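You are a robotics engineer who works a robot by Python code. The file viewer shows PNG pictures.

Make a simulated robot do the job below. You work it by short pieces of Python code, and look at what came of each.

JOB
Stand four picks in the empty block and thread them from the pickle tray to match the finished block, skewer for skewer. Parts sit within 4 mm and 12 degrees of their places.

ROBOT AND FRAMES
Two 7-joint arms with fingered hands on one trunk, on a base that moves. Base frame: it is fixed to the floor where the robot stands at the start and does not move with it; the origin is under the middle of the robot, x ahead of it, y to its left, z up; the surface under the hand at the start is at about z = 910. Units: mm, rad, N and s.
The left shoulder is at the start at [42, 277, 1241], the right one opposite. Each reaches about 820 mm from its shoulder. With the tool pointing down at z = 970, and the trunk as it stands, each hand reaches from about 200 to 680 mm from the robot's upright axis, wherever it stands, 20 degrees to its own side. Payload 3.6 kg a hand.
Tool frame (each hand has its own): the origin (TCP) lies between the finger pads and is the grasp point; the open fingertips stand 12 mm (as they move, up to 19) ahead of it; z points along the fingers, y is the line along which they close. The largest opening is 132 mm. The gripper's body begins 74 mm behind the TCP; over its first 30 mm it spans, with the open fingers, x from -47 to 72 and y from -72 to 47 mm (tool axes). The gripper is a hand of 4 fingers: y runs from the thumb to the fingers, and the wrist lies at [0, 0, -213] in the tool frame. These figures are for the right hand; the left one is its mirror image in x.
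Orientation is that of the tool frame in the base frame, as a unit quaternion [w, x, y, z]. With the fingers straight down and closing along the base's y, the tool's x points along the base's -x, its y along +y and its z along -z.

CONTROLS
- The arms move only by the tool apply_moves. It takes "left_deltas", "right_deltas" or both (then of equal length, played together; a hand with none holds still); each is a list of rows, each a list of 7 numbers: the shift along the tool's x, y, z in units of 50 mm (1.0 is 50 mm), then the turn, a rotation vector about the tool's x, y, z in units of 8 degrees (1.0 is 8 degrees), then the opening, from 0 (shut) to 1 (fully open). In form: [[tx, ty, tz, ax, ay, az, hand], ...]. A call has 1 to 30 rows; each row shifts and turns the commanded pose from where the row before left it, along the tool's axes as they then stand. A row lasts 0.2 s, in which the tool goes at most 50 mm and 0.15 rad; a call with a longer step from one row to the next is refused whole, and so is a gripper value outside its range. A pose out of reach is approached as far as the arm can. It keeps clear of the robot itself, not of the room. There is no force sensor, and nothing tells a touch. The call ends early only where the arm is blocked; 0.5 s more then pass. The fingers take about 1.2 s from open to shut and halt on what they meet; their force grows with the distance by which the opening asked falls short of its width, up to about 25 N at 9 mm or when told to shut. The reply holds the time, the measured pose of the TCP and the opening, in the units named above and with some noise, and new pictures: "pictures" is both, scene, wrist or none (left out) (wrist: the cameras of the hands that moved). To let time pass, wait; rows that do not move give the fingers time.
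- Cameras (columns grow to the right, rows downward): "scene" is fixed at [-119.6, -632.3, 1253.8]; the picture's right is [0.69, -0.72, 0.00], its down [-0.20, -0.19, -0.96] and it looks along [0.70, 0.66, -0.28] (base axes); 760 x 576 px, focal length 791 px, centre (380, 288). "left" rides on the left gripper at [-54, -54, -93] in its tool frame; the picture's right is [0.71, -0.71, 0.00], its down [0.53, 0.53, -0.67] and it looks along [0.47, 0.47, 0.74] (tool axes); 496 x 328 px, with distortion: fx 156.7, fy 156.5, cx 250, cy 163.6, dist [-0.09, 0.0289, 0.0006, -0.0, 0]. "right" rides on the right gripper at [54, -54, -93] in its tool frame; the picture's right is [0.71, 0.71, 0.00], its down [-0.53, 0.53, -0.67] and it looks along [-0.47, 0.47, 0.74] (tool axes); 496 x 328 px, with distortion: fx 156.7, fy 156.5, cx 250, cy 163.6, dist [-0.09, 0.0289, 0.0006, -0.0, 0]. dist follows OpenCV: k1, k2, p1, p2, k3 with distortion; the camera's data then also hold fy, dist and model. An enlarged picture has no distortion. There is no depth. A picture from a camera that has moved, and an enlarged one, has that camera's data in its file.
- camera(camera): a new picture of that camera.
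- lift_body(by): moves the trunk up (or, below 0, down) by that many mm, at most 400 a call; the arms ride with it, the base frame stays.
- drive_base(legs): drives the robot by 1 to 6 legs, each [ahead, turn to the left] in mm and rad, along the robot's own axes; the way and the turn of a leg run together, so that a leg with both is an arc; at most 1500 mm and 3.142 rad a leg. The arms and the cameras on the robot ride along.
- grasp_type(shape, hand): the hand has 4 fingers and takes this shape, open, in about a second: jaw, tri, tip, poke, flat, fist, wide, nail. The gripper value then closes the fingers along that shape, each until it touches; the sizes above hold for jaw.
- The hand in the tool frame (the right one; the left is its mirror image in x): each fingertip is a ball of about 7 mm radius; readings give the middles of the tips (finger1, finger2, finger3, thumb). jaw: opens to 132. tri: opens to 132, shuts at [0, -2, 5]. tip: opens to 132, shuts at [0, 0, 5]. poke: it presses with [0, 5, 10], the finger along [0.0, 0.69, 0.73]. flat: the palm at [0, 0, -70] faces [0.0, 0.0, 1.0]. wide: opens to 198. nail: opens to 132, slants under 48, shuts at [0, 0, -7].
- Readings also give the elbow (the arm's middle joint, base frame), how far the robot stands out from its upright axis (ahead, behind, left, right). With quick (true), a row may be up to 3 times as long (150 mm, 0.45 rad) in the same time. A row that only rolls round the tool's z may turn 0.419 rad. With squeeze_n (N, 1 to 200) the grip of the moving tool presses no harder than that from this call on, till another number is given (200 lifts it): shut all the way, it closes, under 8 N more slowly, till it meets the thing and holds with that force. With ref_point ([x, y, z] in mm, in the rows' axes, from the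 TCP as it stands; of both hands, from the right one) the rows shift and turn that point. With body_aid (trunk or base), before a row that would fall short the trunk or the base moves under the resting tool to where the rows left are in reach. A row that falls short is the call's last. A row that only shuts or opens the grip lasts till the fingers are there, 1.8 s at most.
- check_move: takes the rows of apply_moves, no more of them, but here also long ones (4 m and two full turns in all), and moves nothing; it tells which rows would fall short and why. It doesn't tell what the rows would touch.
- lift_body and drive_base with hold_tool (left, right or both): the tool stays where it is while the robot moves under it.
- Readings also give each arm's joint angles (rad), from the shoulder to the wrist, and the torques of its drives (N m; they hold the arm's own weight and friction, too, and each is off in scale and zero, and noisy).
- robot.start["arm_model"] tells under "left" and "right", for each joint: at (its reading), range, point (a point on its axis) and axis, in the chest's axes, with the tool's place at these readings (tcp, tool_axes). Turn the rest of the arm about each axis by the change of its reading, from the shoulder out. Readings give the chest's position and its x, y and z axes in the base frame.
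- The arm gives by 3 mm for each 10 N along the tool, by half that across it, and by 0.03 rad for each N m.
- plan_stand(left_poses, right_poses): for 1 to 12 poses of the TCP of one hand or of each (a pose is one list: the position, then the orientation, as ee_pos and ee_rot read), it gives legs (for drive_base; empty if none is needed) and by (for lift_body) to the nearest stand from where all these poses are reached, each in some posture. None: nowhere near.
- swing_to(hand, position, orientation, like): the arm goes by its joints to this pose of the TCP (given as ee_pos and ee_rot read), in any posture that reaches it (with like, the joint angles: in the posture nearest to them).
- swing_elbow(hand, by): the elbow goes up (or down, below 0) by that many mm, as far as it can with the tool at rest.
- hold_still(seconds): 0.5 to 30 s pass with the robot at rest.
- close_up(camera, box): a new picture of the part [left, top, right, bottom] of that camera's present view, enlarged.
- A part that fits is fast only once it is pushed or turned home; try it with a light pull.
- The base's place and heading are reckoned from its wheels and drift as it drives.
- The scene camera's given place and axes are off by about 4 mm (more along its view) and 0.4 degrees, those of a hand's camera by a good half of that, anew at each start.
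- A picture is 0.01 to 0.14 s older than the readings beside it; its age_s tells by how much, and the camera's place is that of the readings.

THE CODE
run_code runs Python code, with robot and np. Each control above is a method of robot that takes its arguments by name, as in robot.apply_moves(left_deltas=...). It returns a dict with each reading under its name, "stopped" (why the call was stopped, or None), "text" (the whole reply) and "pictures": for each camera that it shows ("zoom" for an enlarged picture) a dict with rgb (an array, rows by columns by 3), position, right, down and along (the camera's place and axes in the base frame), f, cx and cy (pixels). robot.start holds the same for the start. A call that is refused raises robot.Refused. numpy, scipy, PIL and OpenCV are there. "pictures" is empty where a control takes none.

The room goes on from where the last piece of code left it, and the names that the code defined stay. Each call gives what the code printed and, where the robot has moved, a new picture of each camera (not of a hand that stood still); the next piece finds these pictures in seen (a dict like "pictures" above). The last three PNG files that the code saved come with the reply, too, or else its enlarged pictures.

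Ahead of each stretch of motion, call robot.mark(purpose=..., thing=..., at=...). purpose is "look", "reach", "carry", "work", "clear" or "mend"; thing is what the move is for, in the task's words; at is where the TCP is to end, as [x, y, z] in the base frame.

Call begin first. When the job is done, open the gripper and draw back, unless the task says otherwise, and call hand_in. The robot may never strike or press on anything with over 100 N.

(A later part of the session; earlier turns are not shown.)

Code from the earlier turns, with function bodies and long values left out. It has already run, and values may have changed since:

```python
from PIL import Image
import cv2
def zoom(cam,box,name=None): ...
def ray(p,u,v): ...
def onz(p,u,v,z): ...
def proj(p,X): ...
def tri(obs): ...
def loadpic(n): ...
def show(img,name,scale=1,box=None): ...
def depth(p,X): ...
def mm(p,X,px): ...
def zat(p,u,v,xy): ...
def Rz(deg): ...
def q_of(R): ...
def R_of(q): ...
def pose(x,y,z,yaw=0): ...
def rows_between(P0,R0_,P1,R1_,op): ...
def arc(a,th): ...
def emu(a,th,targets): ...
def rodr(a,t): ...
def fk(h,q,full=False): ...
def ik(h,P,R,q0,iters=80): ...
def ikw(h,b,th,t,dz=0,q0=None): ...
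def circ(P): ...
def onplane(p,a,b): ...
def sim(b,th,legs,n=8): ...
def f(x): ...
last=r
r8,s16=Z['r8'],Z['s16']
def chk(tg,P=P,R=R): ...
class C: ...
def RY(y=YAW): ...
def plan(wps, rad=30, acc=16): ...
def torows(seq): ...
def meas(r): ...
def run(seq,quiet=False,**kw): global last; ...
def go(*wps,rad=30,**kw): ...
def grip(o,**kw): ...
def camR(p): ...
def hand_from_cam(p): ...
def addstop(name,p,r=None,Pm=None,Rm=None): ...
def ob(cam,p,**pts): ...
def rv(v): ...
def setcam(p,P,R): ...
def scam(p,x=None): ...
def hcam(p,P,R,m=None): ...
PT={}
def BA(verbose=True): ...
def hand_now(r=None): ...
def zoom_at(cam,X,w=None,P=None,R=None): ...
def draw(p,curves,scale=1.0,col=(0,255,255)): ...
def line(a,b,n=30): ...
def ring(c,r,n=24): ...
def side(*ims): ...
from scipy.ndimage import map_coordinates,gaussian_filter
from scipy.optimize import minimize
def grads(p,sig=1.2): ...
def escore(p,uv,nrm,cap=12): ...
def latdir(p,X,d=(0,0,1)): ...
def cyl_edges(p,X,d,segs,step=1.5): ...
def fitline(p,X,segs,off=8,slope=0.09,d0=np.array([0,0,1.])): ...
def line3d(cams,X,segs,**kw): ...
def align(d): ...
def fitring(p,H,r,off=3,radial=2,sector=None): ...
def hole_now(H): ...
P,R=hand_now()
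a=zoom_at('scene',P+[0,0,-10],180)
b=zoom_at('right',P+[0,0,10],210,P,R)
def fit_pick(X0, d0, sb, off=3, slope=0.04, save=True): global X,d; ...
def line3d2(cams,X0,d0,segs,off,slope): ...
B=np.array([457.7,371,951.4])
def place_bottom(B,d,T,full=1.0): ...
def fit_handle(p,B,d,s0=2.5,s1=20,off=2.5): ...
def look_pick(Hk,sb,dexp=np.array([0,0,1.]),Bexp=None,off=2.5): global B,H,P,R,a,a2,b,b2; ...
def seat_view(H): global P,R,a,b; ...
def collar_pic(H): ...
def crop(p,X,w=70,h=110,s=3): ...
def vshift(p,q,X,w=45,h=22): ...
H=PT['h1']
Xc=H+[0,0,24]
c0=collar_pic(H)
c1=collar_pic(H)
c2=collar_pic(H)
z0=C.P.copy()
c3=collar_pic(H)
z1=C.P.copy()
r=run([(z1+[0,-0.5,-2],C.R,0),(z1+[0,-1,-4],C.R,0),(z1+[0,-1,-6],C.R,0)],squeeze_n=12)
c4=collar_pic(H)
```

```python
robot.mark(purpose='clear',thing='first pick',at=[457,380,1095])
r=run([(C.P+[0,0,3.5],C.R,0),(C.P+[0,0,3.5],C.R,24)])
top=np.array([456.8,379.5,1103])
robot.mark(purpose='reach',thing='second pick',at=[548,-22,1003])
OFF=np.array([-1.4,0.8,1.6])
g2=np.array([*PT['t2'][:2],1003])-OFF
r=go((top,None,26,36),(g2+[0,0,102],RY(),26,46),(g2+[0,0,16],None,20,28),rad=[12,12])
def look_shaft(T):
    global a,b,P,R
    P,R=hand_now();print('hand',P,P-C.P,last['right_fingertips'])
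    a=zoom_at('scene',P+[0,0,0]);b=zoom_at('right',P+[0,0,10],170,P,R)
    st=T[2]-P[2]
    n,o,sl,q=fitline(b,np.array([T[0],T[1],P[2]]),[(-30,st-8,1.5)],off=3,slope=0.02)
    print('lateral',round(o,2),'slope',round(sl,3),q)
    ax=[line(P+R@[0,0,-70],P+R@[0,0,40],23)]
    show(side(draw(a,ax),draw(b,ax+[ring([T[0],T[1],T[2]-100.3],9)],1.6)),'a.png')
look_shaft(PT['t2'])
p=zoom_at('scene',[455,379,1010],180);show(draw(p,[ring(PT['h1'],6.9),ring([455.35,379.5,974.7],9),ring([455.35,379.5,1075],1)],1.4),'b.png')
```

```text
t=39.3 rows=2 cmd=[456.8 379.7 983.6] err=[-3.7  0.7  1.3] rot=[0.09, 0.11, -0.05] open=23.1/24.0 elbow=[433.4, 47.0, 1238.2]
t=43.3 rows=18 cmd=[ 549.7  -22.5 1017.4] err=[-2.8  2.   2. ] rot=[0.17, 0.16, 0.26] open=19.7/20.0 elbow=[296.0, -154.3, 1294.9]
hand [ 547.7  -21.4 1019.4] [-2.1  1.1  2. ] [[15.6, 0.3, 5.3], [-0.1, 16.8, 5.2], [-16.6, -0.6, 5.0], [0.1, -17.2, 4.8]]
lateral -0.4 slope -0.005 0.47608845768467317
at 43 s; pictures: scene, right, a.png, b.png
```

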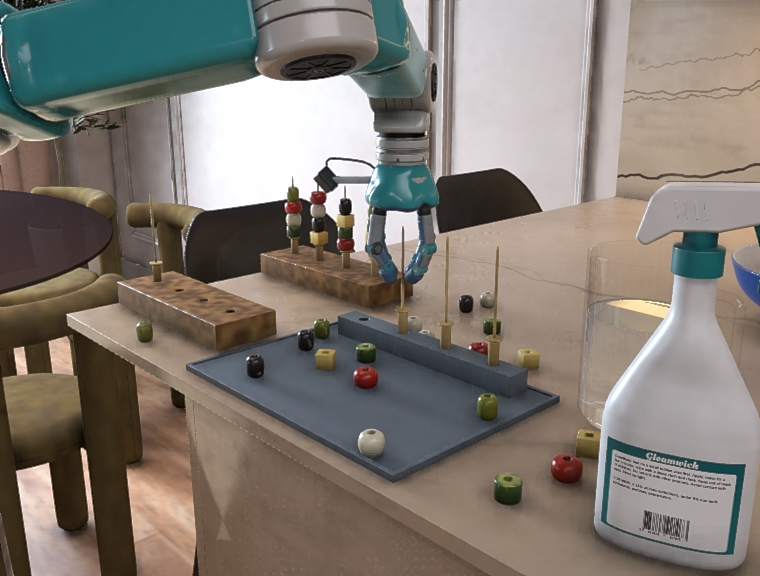

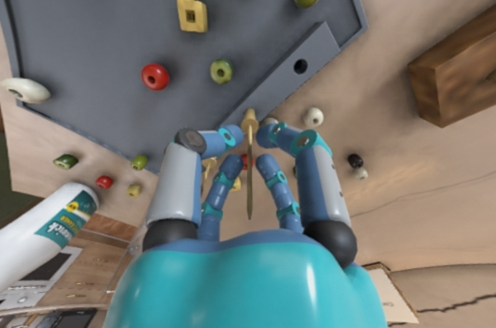

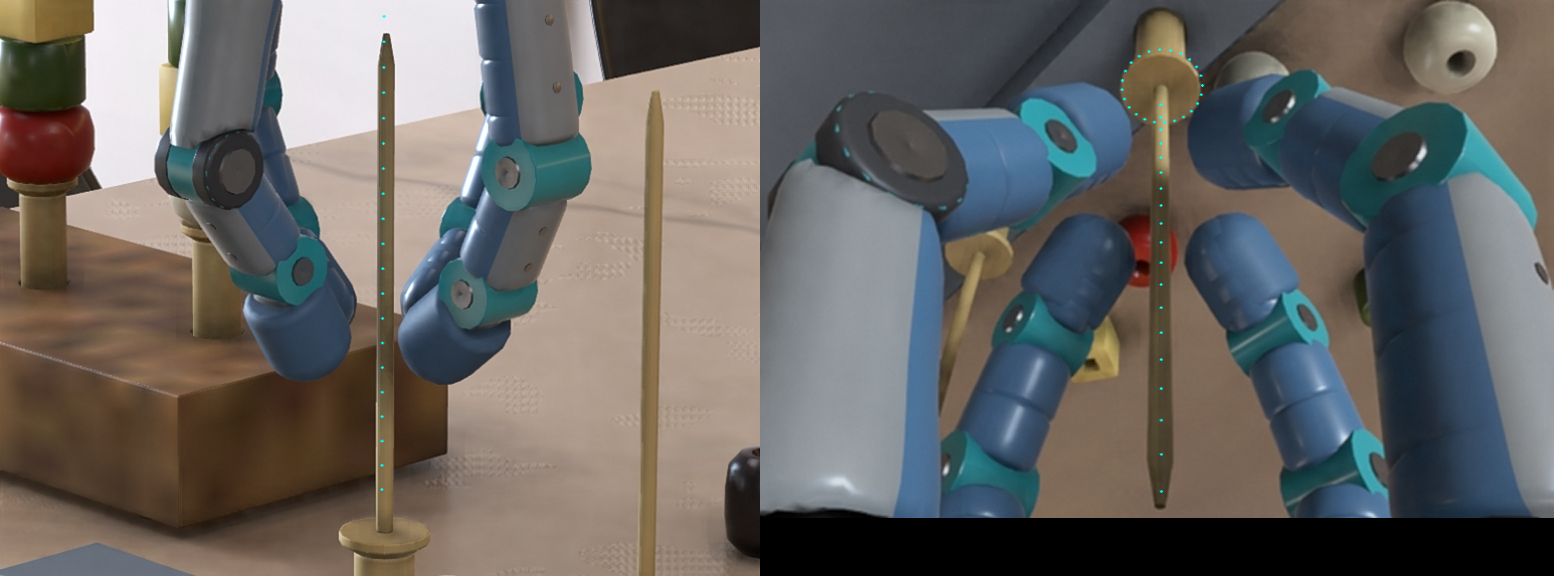

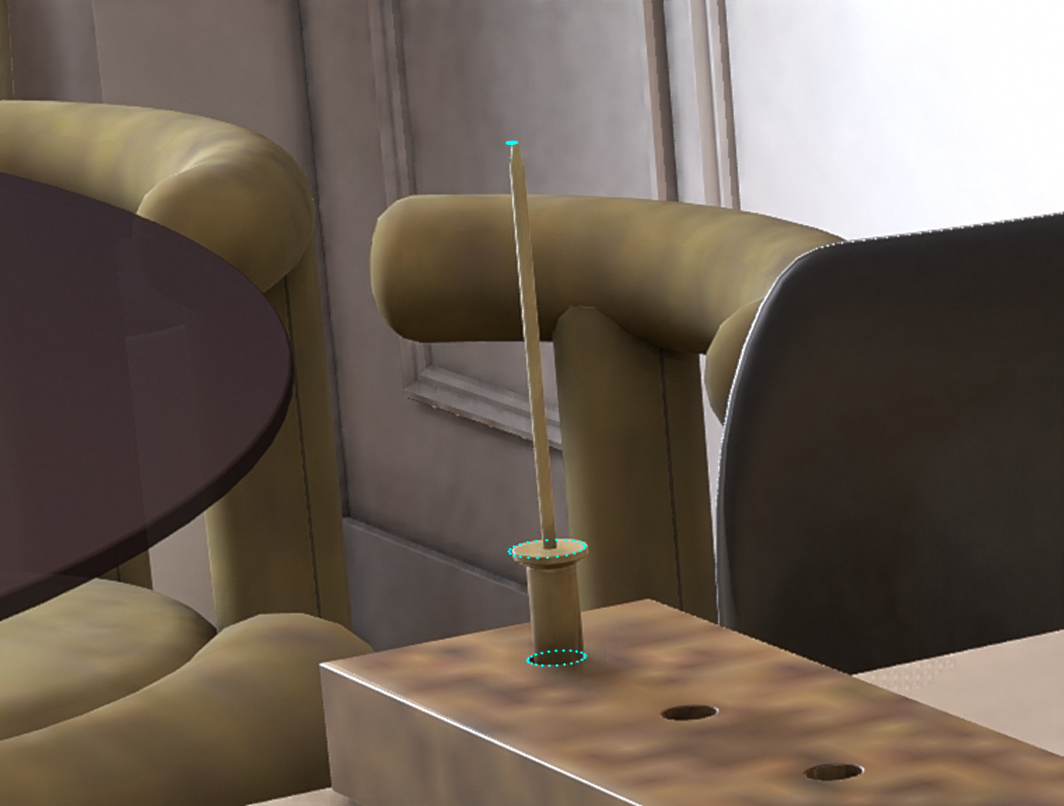

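```python
g=C.P+[1.25,-1.4,-16]
r=run(plan([(g,None,20,10)])+[(g,C.R,0)],squeeze_n=5)
print(r['right_fingertips'],r['right_opening'])
OFFB=np.array([-1.5,-0.2,2.3])
YB=-78.5
hov=np.array([*PT['h2'][:2],1003+946.9+5-920.2])-OFFB
robot.mark(purpose='carry',thing='second pick, to the second hole',at=(hov-[0,0,27]).round().tolist())
r=go((g+[0,0,46],None,0,18),(hov+[0,0,14],RY(YB),0,42),(hov,None,0,14),rad=[12,10])
d=look_pick(PT['h2'],83.5)
```

```text
t=45.3 rows=3 cmd=[ 551.   -23.9 1001.4] err=[-1.8  1.1  2. ] rot=[0.25, 0.07, 0.1] open=0.0/0.0 elbow=[299.4, -152.4, 1289.5]
[[6.3, -0.1, 3.9], [0.2, 7.4, 6.3], [-6.1, -0.1, 5.8], [-0.3, -6.0, 6.7]] 0.0
t=48.5 rows=14 cmd=[ 453.5  314.1 1032.4] err=[-1.1  0.6  0.9] rot=[0.25, -0.06, 0.11] open=0.0/0.0 elbow=[429.0, 25.7, 1275.0]
hand [ 453.   314.5 1034. ] [-0.6  0.3  1.6] [[6.3, -0.1, 3.9], [-0.1, 6.7, 5.0], [-7.2, 0.0, 4.3], [1.0, -5.4, 4.9]]
tilt [0.8, -0.46] in tool [-0.4, 0.8] [0.59, 0.47] handle [[0.17, 11.35, 0.47], [0.12, 11.75, 0.51]] ring [1.04, -2.81, 0.38]
bottom [451.6 315.4 950.5] hole [452.7 314.8 946.7] hole-bottom [1.06, -0.63, -3.79]
at 49 s; pictures: scene, right, a.png
```

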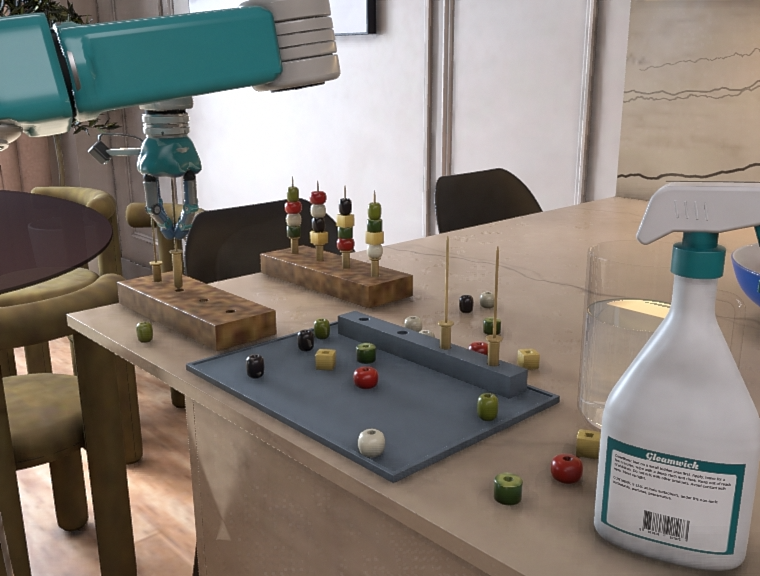

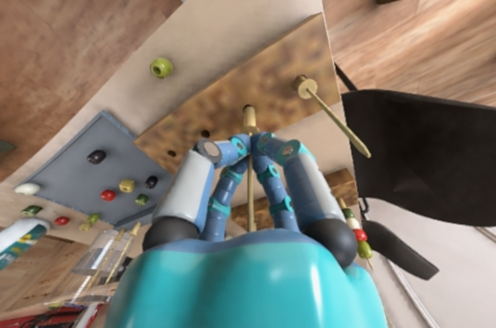

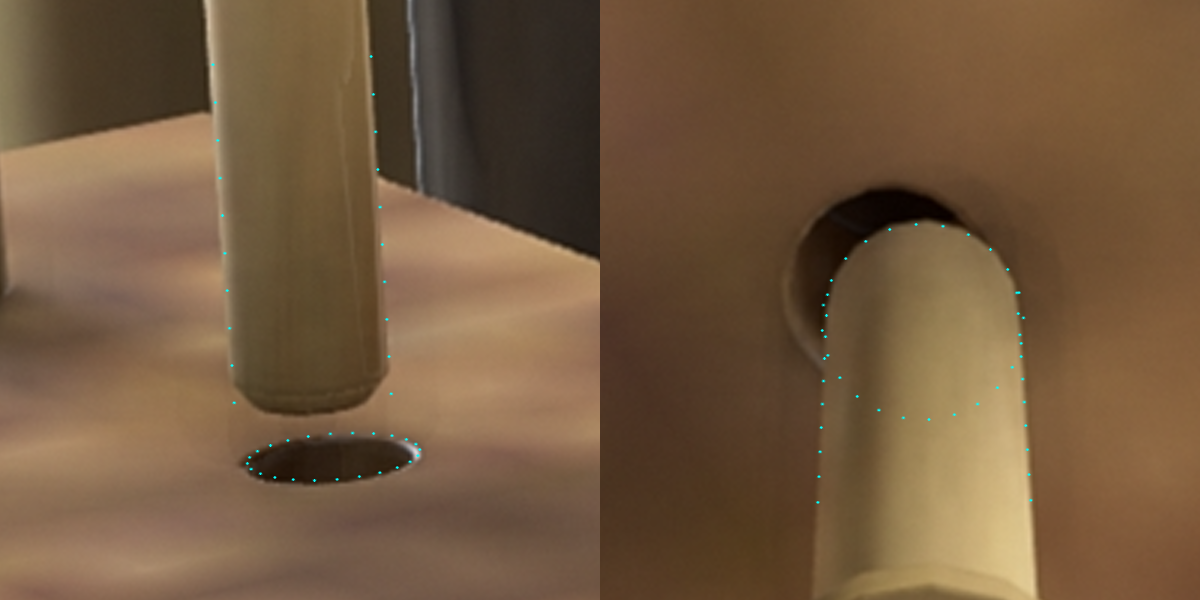

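```python
def fithole(p,H,r=6.4,off=3,radial=3):
    n=latdir(p,H);m=np.cross([0,0,1.],n);t=np.arange(64)*2*np.pi/64
    U=np.outer(np.cos(t),n)+np.outer(np.sin(t),m);gx,gy=grads(p);gx,gy=gx[...,0],gy[...,0]
    def sc(x):
        c=H+x[0]*n+x[1]*m;uv=proj(p,c+r*U);N=uv-proj(p,c);N/=np.linalg.norm(N,axis=1)[:,None];co=[uv[:,1],uv[:,0]]
        g=np.maximum(map_coordinates(gx,co,order=1)*N[:,0]+map_coordinates(gy,co,order=1)*N[:,1],0)
        return -np.mean(g/(g+5))
    g=[(u,v) for u in np.arange(-off,off+.01,.25) for v in np.arange(-radial,radial+.01,.3)]
    x=g[int(np.argmin([sc(v) for v in g]))]
    o=minimize(sc,x,method='Nelder-Mead',options=dict(xatol=.01,fatol=1e-5,initial_simplex=[x,(x[0]+.2,x[1]),(x[0],x[1]+.3)]))
    return n,o.x[0],o.x[1],-o.fun
_fitring=fitring
def fitring(p,H,r,off=3,radial=2,sector=None): return fithole(p,H,6.4,3,3)
d=look_pick(PT['h2'],82.3)
Image.open('a.png').save('b.png')
sh=(H-B)*[1,1,0]
if np.linalg.norm(sh[:2]-[-0.06,-2.5])<0.7:
    t0=C.P+sh
    r=run([(C.P+sh*0.7+[0,0,-1.5],C.R,0),(t0+[0,0,-3],C.R,0),(t0+[0,0,-4],C.R,0),(t0+[0,0,-6],C.R,0),(t0+[0,0,-8],C.R,0)])
    d=look_pick(PT['h2'],82.3)
```

```text
hand [ 453.   314.5 1034. ] [-0.6  0.3  1.6] [[6.3, -0.1, 3.9], [-0.1, 6.7, 5.0], [-7.2, 0.0, 4.3], [1.0, -5.4, 4.9]]
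tilt [0.81, -0.47] in tool [-0.4, 0.8] [0.59, 0.49] handle [[0.22, 11.35, 0.47], [0.15, 11.8, 0.51]] ring [-0.89, -0.39, 0.39]
bottom [451.7 315.4 951.7] hole [451.7 313.1 946.7] hole-bottom [-0.0, -2.26, -4.99]
t=49.9 rows=5 cmd=[ 453.5  311.9 1024.4] err=[-1.8 -1.2  2.1] rot=[0.25, -0.06, 0.11] open=0.0/0.0 elbow=[429.7, 22.8, 1267.9]
hand [ 451.9  311.9 1026.8] [-1.7 -0.   2.4] [[6.3, -0.1, 3.9], [-0.1, 6.7, 5.0], [-7.2, 0.0, 4.3], [1.0, -5.4, 4.9]]
tilt [0.74, -0.54] in tool [-0.4, 0.7] [0.51, 0.51] handle [[0.07, 11.35, 0.5], [0.12, 11.95, 0.59]] ring [-0.65, 0.22, 0.33]
bottom [451.2 312.5 944.5] hole [451.8 313.3 946.7] hole-bottom [0.56, 0.85, 2.23]
at 50 s; pictures: scene, right, b.png, a.png
```

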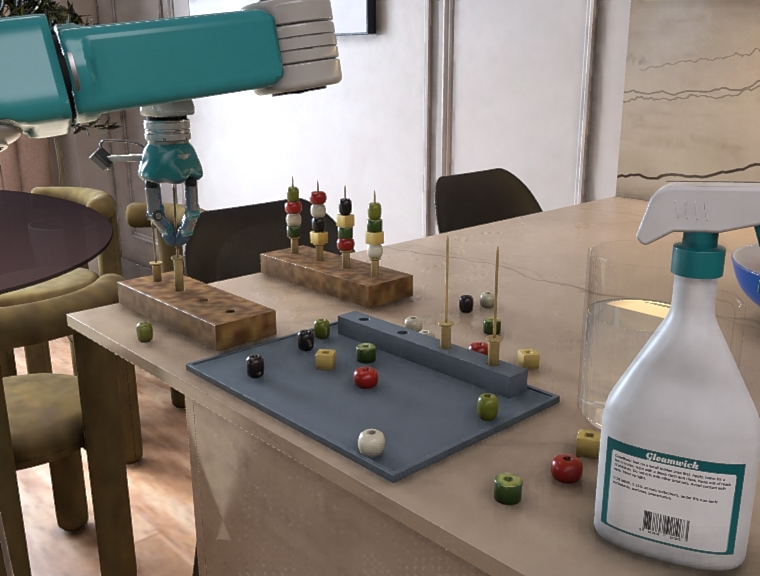

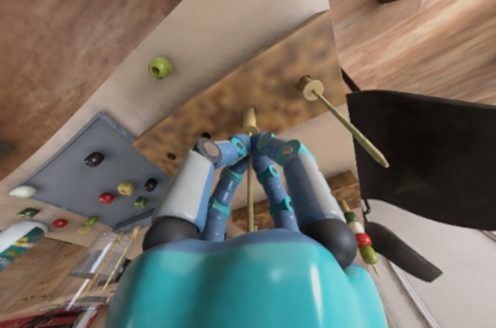

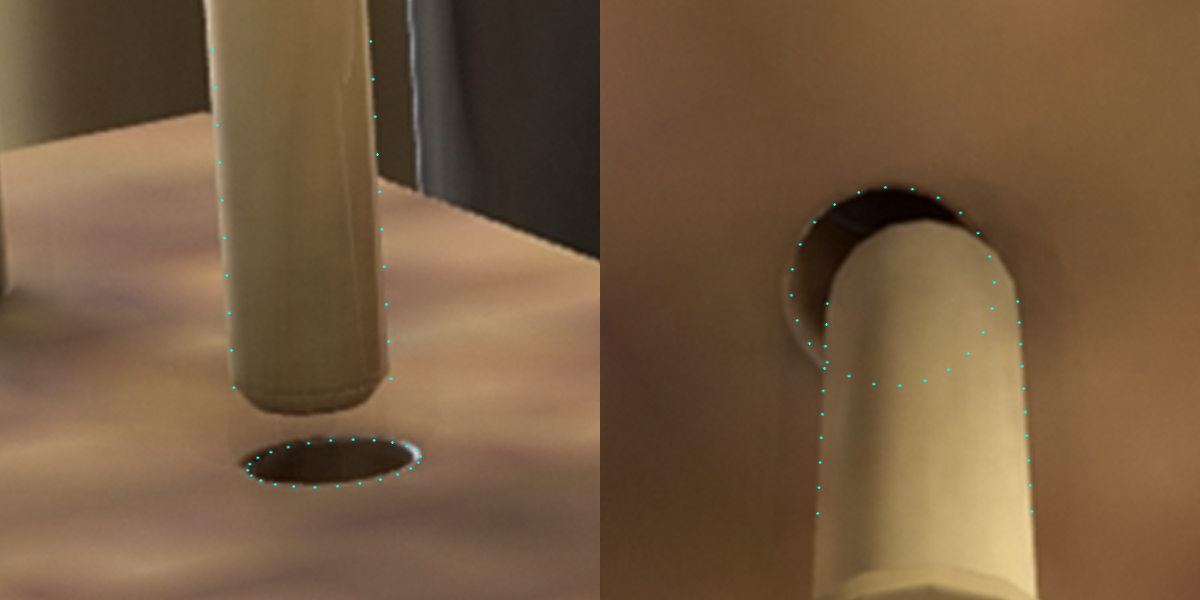

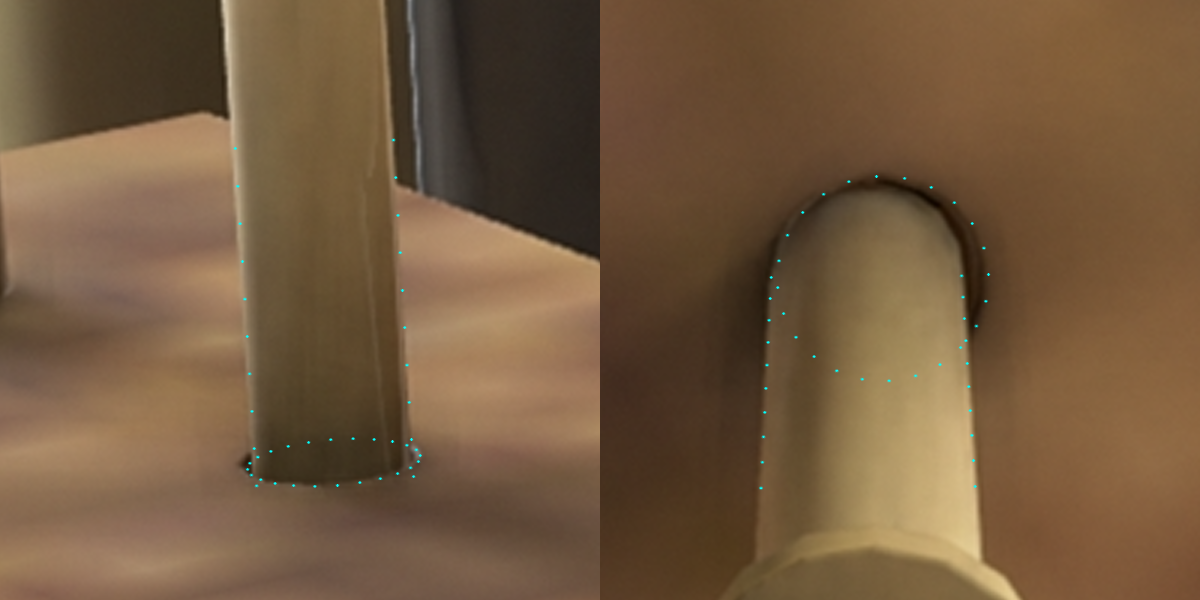

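```python
H=PT['h2'];t0=C.P+[-0.6,1.3,0]
r=go((t0+[0,0,-8],None,0,8),(t0+[0,0,-19],None,0,8),(t0+[0,0,-24],None,0,3),rad=2,squeeze_n=12)
c0=collar_pic(H);print(hand_now()[0]-C.P,r['right_fingertips'],r['right_joint torques'])
seat_view(H)
```

```text
t=51.4 rows=5 cmd=[ 452.9  313.2 1000.4] err=[-1.5  0.4  4. ] rot=[0.34, -0.13, 0.11] open=0.0/0.0 elbow=[430.5, 27.7, 1261.9]
[-0.8  0.3  4.1] [[4.0, 0.9, 3.8], [0.0, 4.9, 4.1], [-8.3, 0.0, 4.6], [0.1, -4.7, 4.7]] [10.5, 2.31, 4.27, 0.12, 0.02, 0.16, -0.03]
hand [ 452.2  313.4 1004.5] [-0.8  0.3  4.1] [[4.0, 0.9, 3.8], [0.0, 4.9, 4.1], [-8.3, 0.0, 4.6], [0.1, -4.7, 4.7]]
at 51 s; pictures: scene, right, a.png
```

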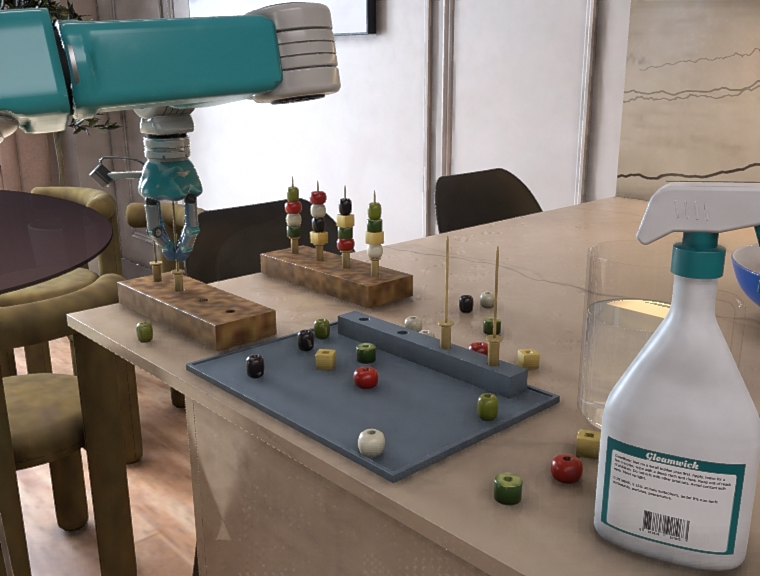

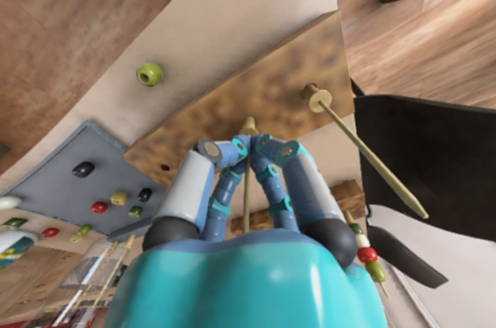

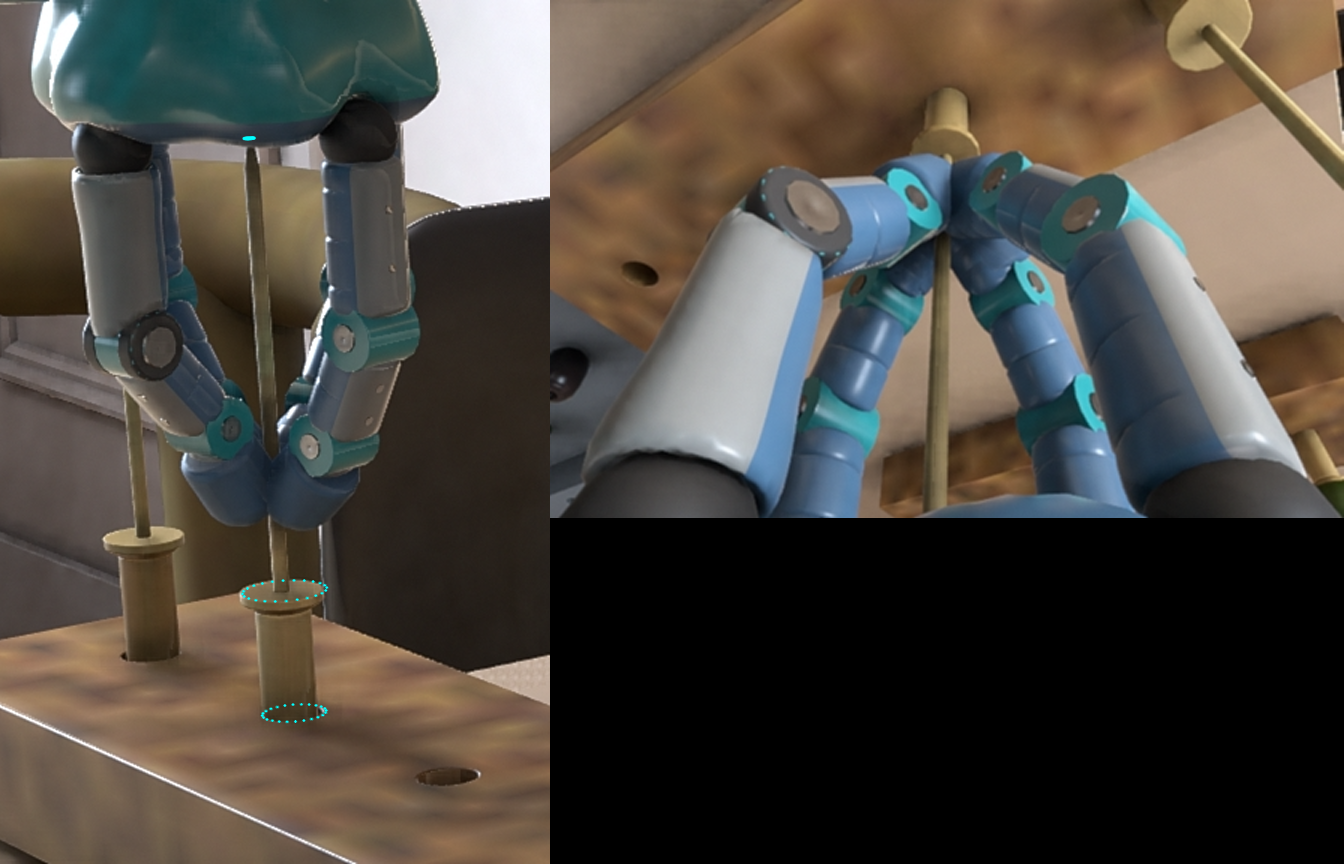

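```python
def block_shift():
    p=scam(zoom('scene',[110,255,290,391]));o=scam(s16)
    for n,X in [('h3',PT['h3']),('h4',PT['h4']),('near corner',onz(o,444,299,946.9)),('far-left corner',onz(o,60,125,946.9)),('right corner',onz(o,680,240,946.9))]:
        print(n,[float(v) for v in vshift(o,p,X,30,18)])
block_shift()
robot.mark(purpose='work',thing='second pick: light pull',at=(C.P+[0,0,3]).round().tolist())
r=run([(C.P+[0,0,1.7],C.R,0),(C.P+[0,0,3.3],C.R,0)],squeeze_n=5);c2=collar_pic(H);print(hand_now()[0]-C.P,vshift(c0,c2,H+[0,0,24]),r['right_joint torques'])
show(side(*[crop(c,H+[0,0,22]) for c in (c0,c2)]),'a.png')
```

```text
h3 [0.0, -0.0, 0.97]
h4 [0.0, -0.0, 0.99]
near corner [0.0, -0.0, 1.0]
far-left corner [0.0, -0.0, 1.0]
right corner [0.0, -0.0, 1.0]
t=52.3 rows=2 cmd=[ 452.9  313.2 1003.7] err=[-3.3 -0.2  1.5] rot=[0.32, 0.03, -0.05] open=0.0/0.0 elbow=[431.1, 26.2, 1262.9]
[-2.4 -0.8  1.4] (np.float64(0.35), np.float64(-0.06), 0.96) [12.51, 2.74, 6.16, 0.0, 0.02, 0.17, -0.04]
at 52 s; pictures: scene, a.png
```

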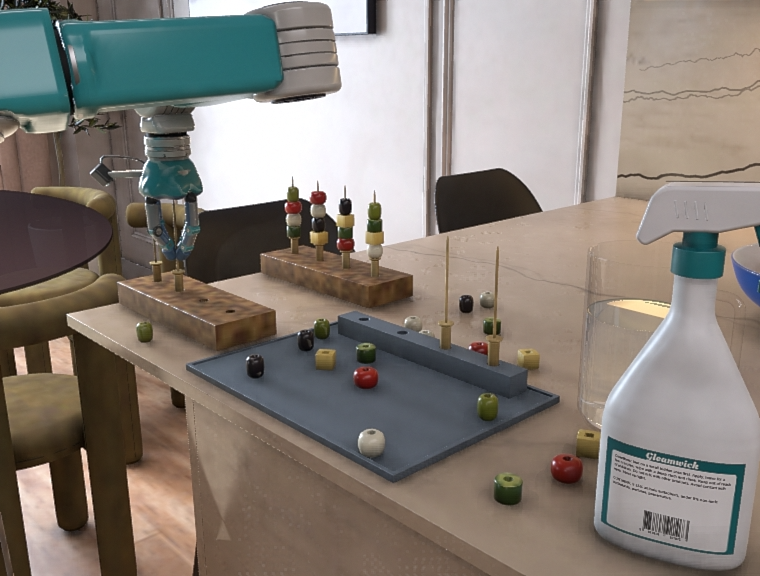

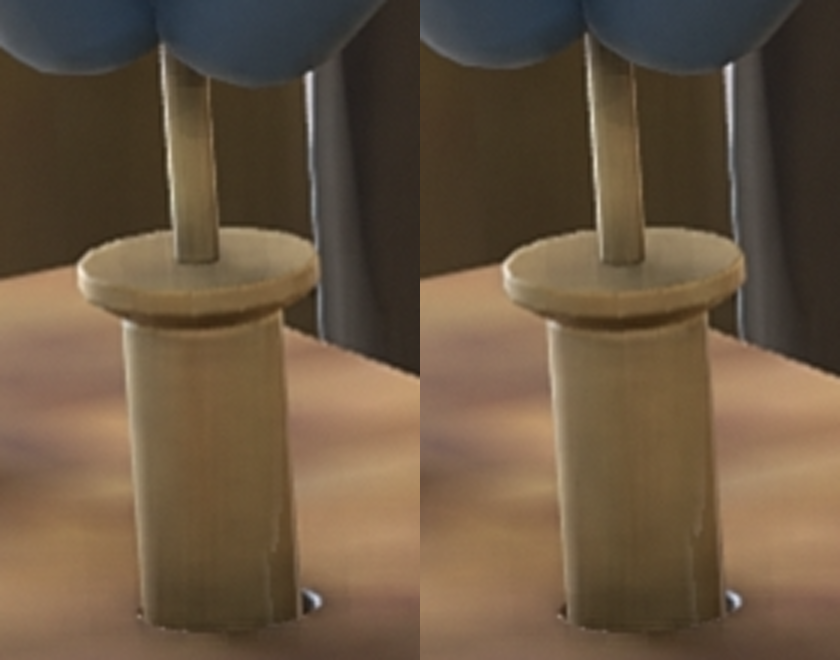

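```python
def next_pick(T,name,prev):
    robot.mark(purpose='clear',thing=prev,at=[round(C.P[0]),round(C.P[1]),1100])
    grip(24)
    top=np.array([C.P[0],C.P[1],1102])
    robot.mark(purpose='reach',thing=name,at=[round(T[0]),round(T[1]),1003])
    g2=np.array([T[0]+2.3,T[1]-1.6,1001.4])
    go((top,None,24,36),(g2+[0,0,102],RY(),24,46),(g2+[0,0,16],None,20,28),rad=[12,12])
    look_shaft(T)
next_pick(PT['t3'],'third pick','second pick')
```

```text
t=53.7 rows=1 cmd=[ 452.9  313.2 1003.7] err=[-3.3 -0.2  1.6] rot=[0.32, 0.03, -0.05] open=22.7/24.0 elbow=[431.1, 26.2, 1262.9]
t=57.6 rows=17 cmd=[ 546.7  -93.2 1017.4] err=[-3.2 -0.1  3. ] rot=[-0.0, -0.16, -0.15] open=20.5/20.0 elbow=[272.3, -169.9, 1306.6]
hand [ 544.5  -92.7 1019.4] [-2.2  0.5  2. ] [[17.2, -0.2, 4.7], [0.3, 15.4, 5.2], [-16.2, -0.2, 4.8], [-0.1, -17.2, 4.9]]
lateral -1.17 slope -0.002 0.44849376784273426
at 58 s; pictures: scene, right, a.png
```

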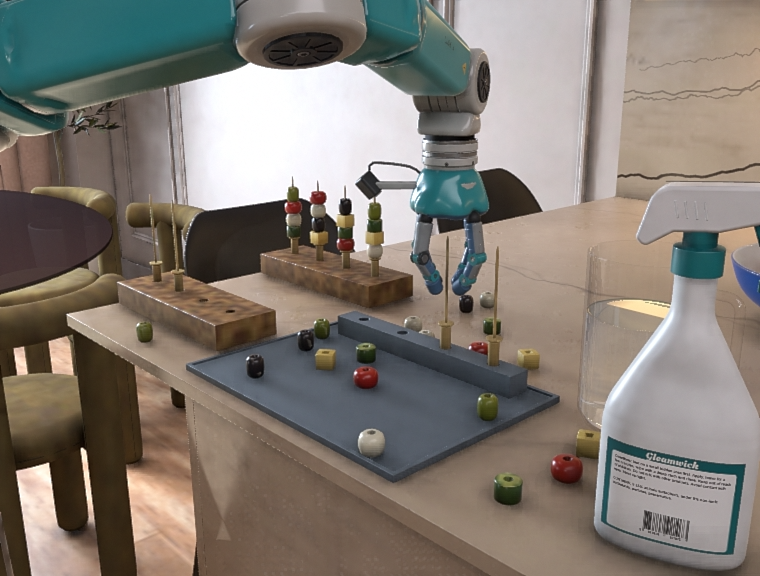

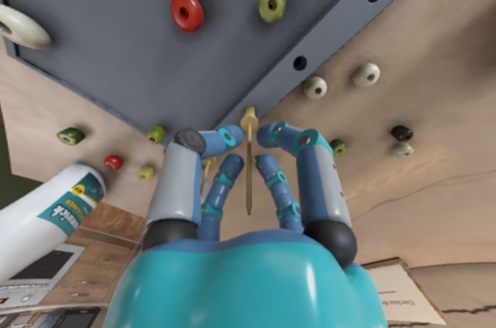

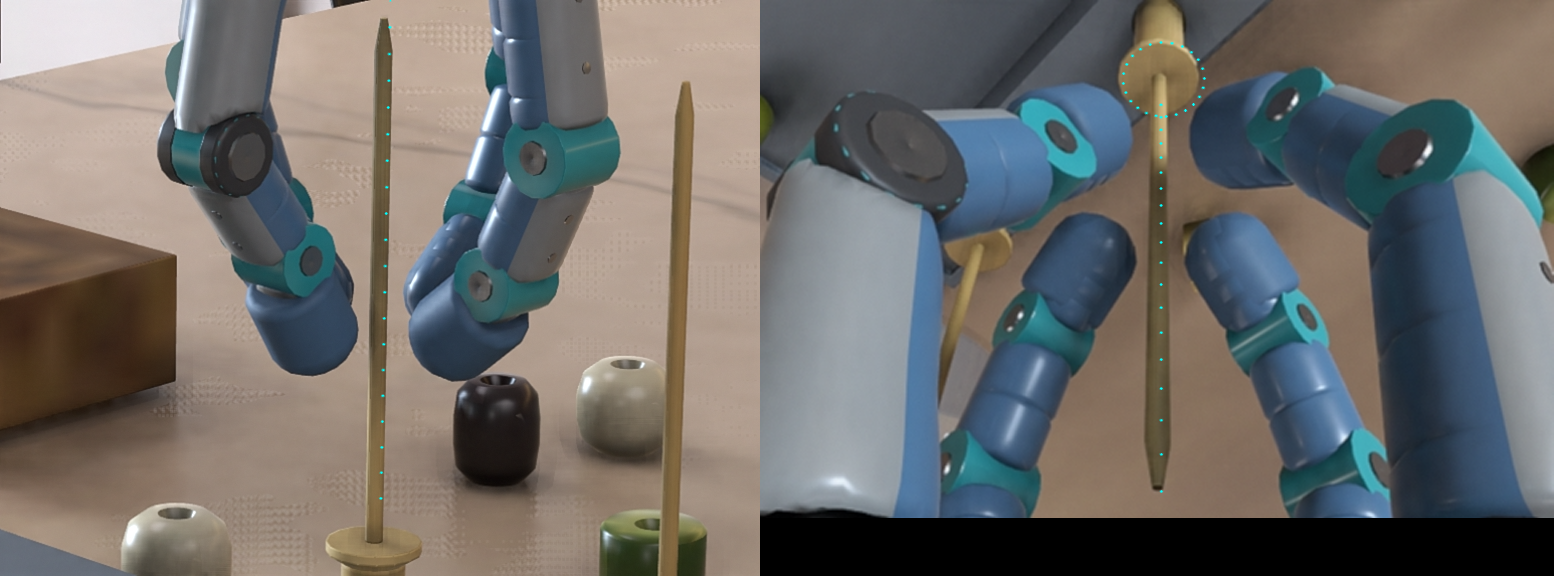

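```python
def take_pick(corr,Hk,name):
    global d
    g=C.P+[corr[0],corr[1],-16]
    r=run(plan([(g,None,20,10)])+[(g,C.R,0)],squeeze_n=5)
    print(r['right_fingertips'],r['right_opening'])
    hov=np.array([Hk[0]+1.5,Hk[1]-1.2,1031.5])
    robot.mark(purpose='carry',thing=name,at=(hov-[0,0,27]).round().tolist())
    r=go((g+[0,0,46],None,0,18),(hov+[0,0,15],RY(YB),0,42),(hov,None,0,14),rad=[12,10])
    d=look_pick(Hk,82.3)
take_pick((-0.8,0.2),PT['h3'],'third pick, to the third hole')
```

```text
t=59.5 rows=3 cmd=[ 545.9  -93.  1001.4] err=[-2.   1.2  3.7] rot=[-0.0, -0.16, -0.15] open=0.0/0.0 elbow=[275.7, -171.1, 1302.1]
[[6.9, -0.1, 5.1], [-0.1, 6.1, 5.9], [-6.0, -0.2, 5.2], [-0.2, -7.0, 4.7]] 0.0
t=62.8 rows=14 cmd=[ 449.3  246.6 1031.5] err=[-3.6  1.5  0. ] rot=[0.41, -0.04, -0.05] open=0.6/0.0 elbow=[405.0, -35.3, 1280.4]
hand [ 447.9  248.6 1032.2] [-1.5  2.   0.7] [[6.9, -0.1, 5.1], [0.2, 7.4, 6.2], [-6.0, -0.2, 5.2], [0.5, -6.4, 6.0]]
tilt [2.04, 0.56] in tool [0.6, 2.2] [0.56, 0.5] handle [[0.32, 11.35, 0.46], [0.07, 11.95, 0.58]] ring [-0.93, 2.98, 0.17]
bottom [444.8 248.6 950. ] hole [447.4 247.  946.9] hole-bottom [2.62, -1.61, -3.08]
at 63 s; pictures: scene, right, a.png
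```

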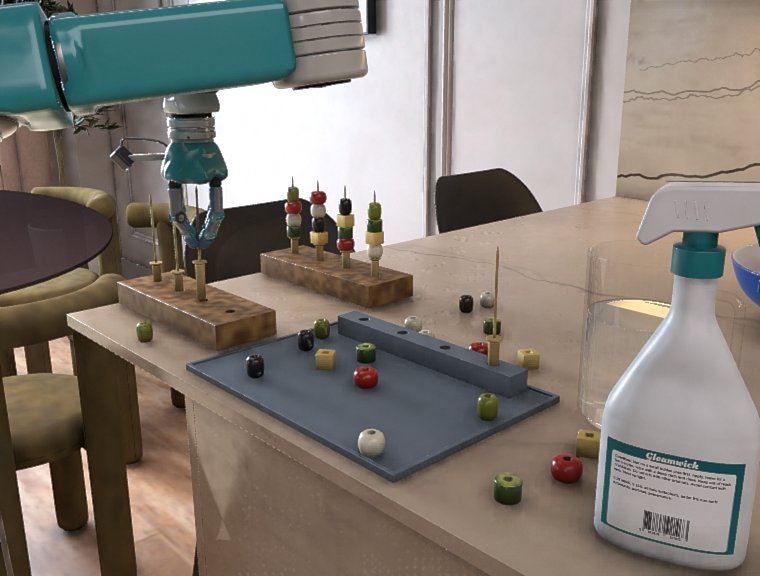

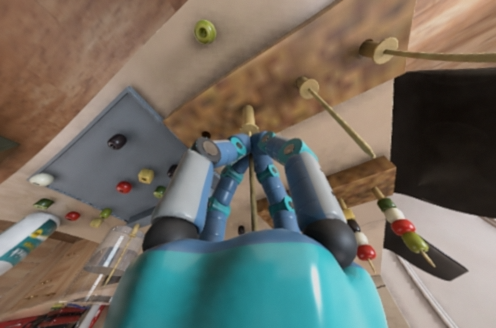

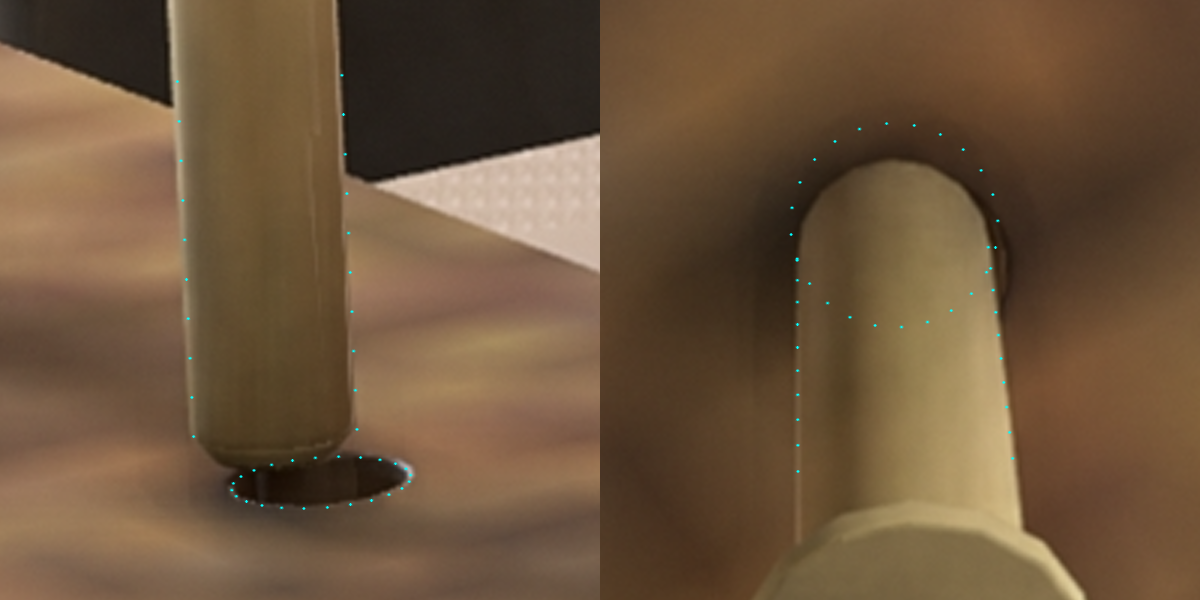

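```python
sh=np.array([3.0,-1.4,0]);t0=C.P+sh
r=run([(C.P+sh*0.6,C.R,0),(t0+[0,0,-0.5],C.R,0),(t0+[0,0,-1.5],C.R,0),(t0+[0,0,-3.5],C.R,0),(t0+[0,0,-6],C.R,0)])
d=look_pick(PT['h3'],82.8)
```

```text
t=64.1 rows=5 cmd=[ 452.3  245.2 1025.5] err=[-2.3 -0.3  1.3] rot=[0.02, -0.16, -0.05] open=0.7/0.0 elbow=[402.2, -39.4, 1281.8]
hand [ 450.1  245.7 1027.4] [-2.3  0.5  1.9] [[6.9, -0.1, 5.1], [-0.5, 5.5, 4.5], [-6.0, -0.2, 5.2], [0.5, -6.4, 6.0]]
tilt [1.66, -0.49] in tool [-0.8, 1.7] [0.53, 0.51] handle [[0.32, 11.35, 0.46], [0.07, 12.05, 0.54]] ring [-0.03, 0.82, 0.33]
bottom [448.1 246.7 944.7] hole [447.9 247.7 946.9] hole-bottom [-0.16, 1.0, 2.2]
at 64 s; pictures: scene, right, a.png
```

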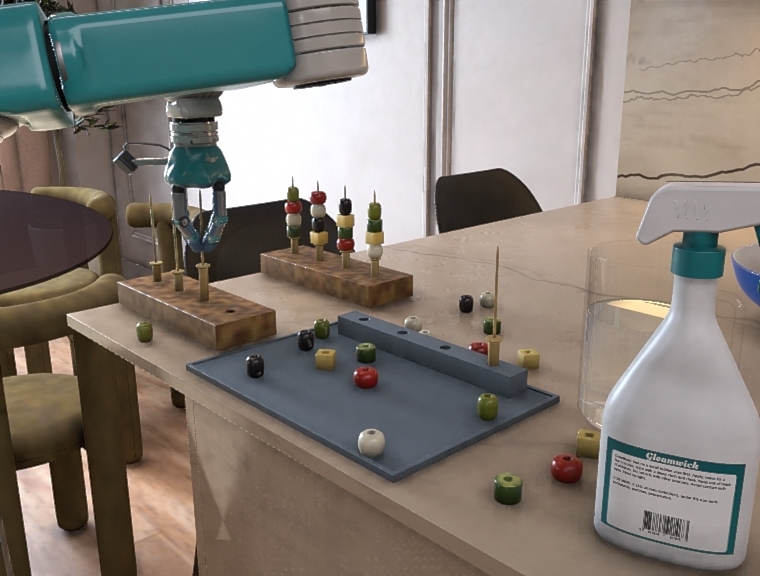

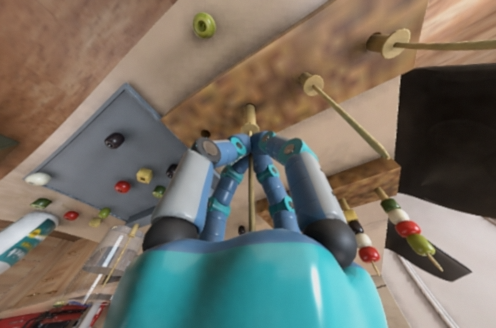

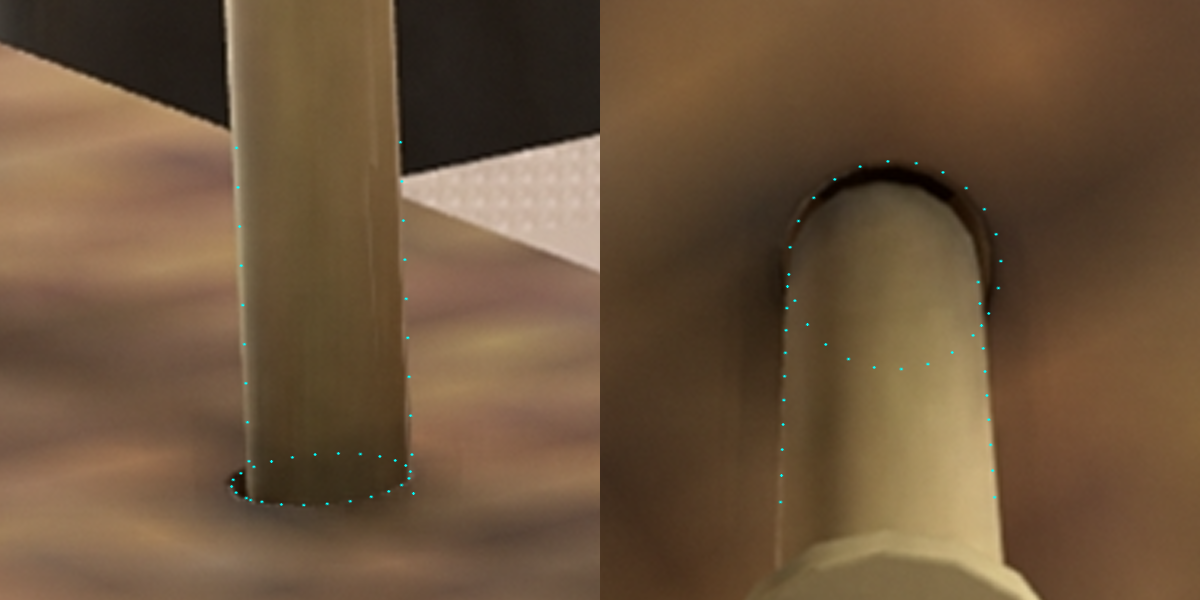

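```python
t0=C.P+[-2.4,1.3,0]
r=go((t0+[0,0,-8],None,0,8),(t0+[0,0,-19],None,0,8),(t0+[0,0,-23],None,0,3),rad=2)
seat_view(PT['h3'])
```

```text
t=65.4 rows=4 cmd=[ 449.9  246.5 1002.5] err=[-2.6  0.6  3.3] rot=[0.02, -0.16, -0.05] open=0.6/0.0 elbow=[406.3, -36.7, 1266.2]
hand [ 449.2  248.1 1006. ] [-0.7  1.6  3.5] [[6.9, -0.1, 5.1], [-0.5, 5.5, 4.5], [-6.0, -0.2, 5.2], [0.5, -6.4, 6.0]]
at 65 s; pictures: scene, right, a.png
```

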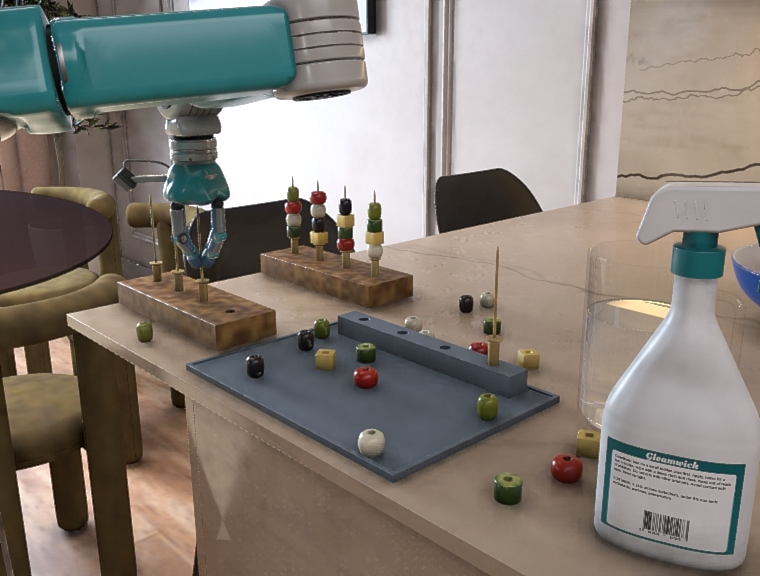

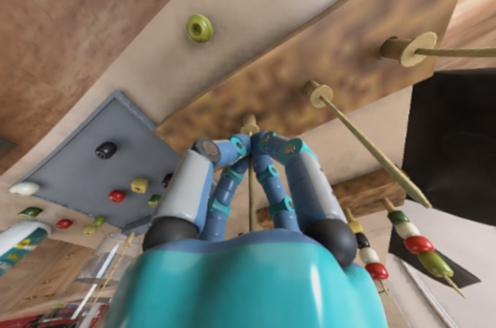

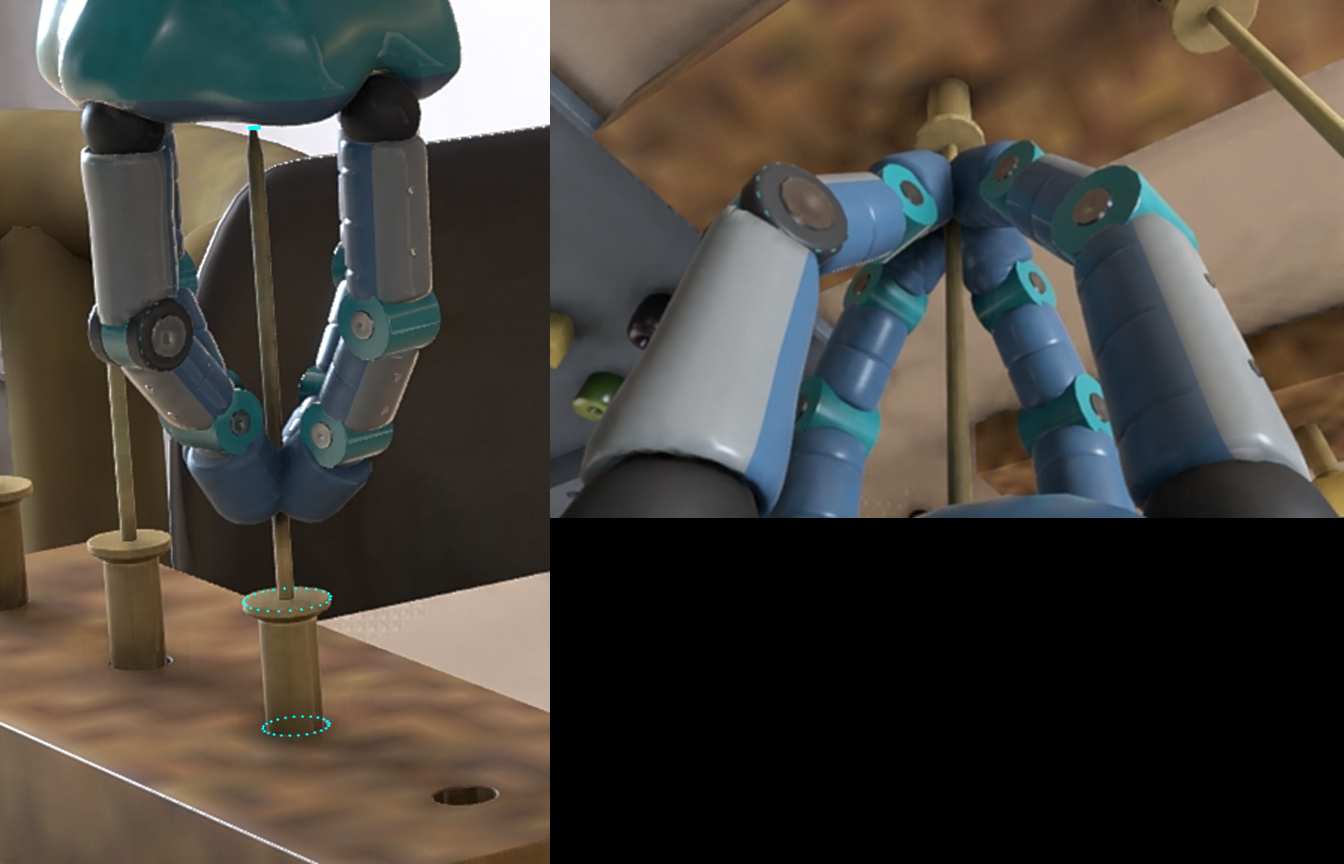

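```python
next_pick(PT['t4'],'fourth pick','third pick')
```

```text
t=66.6 rows=1 cmd=[ 449.9  246.5 1002.5] err=[-1.9  0.7  1.3] rot=[0.0, 0.0, -0.05] open=23.4/24.0 elbow=[405.3, -34.6, 1268.2]
t=70.3 rows=17 cmd=[ 542.9 -163.  1017.4] err=[-3.8  0.   2.1] rot=[0.08, -0.08, 0.01] open=21.8/20.0 elbow=[259.3, -174.9, 1309.4]
hand [ 539.3 -163.5 1019.1] [-3.6 -0.5  1.7] [[18.1, 0.7, 5.0], [-0.4, 17.4, 5.2], [-15.8, 0.0, 4.7], [-0.1, -16.8, 4.5]]
lateral -1.4 slope -0.002 0.5548822536866159
at 70 s; pictures: scene, right, a.png
```

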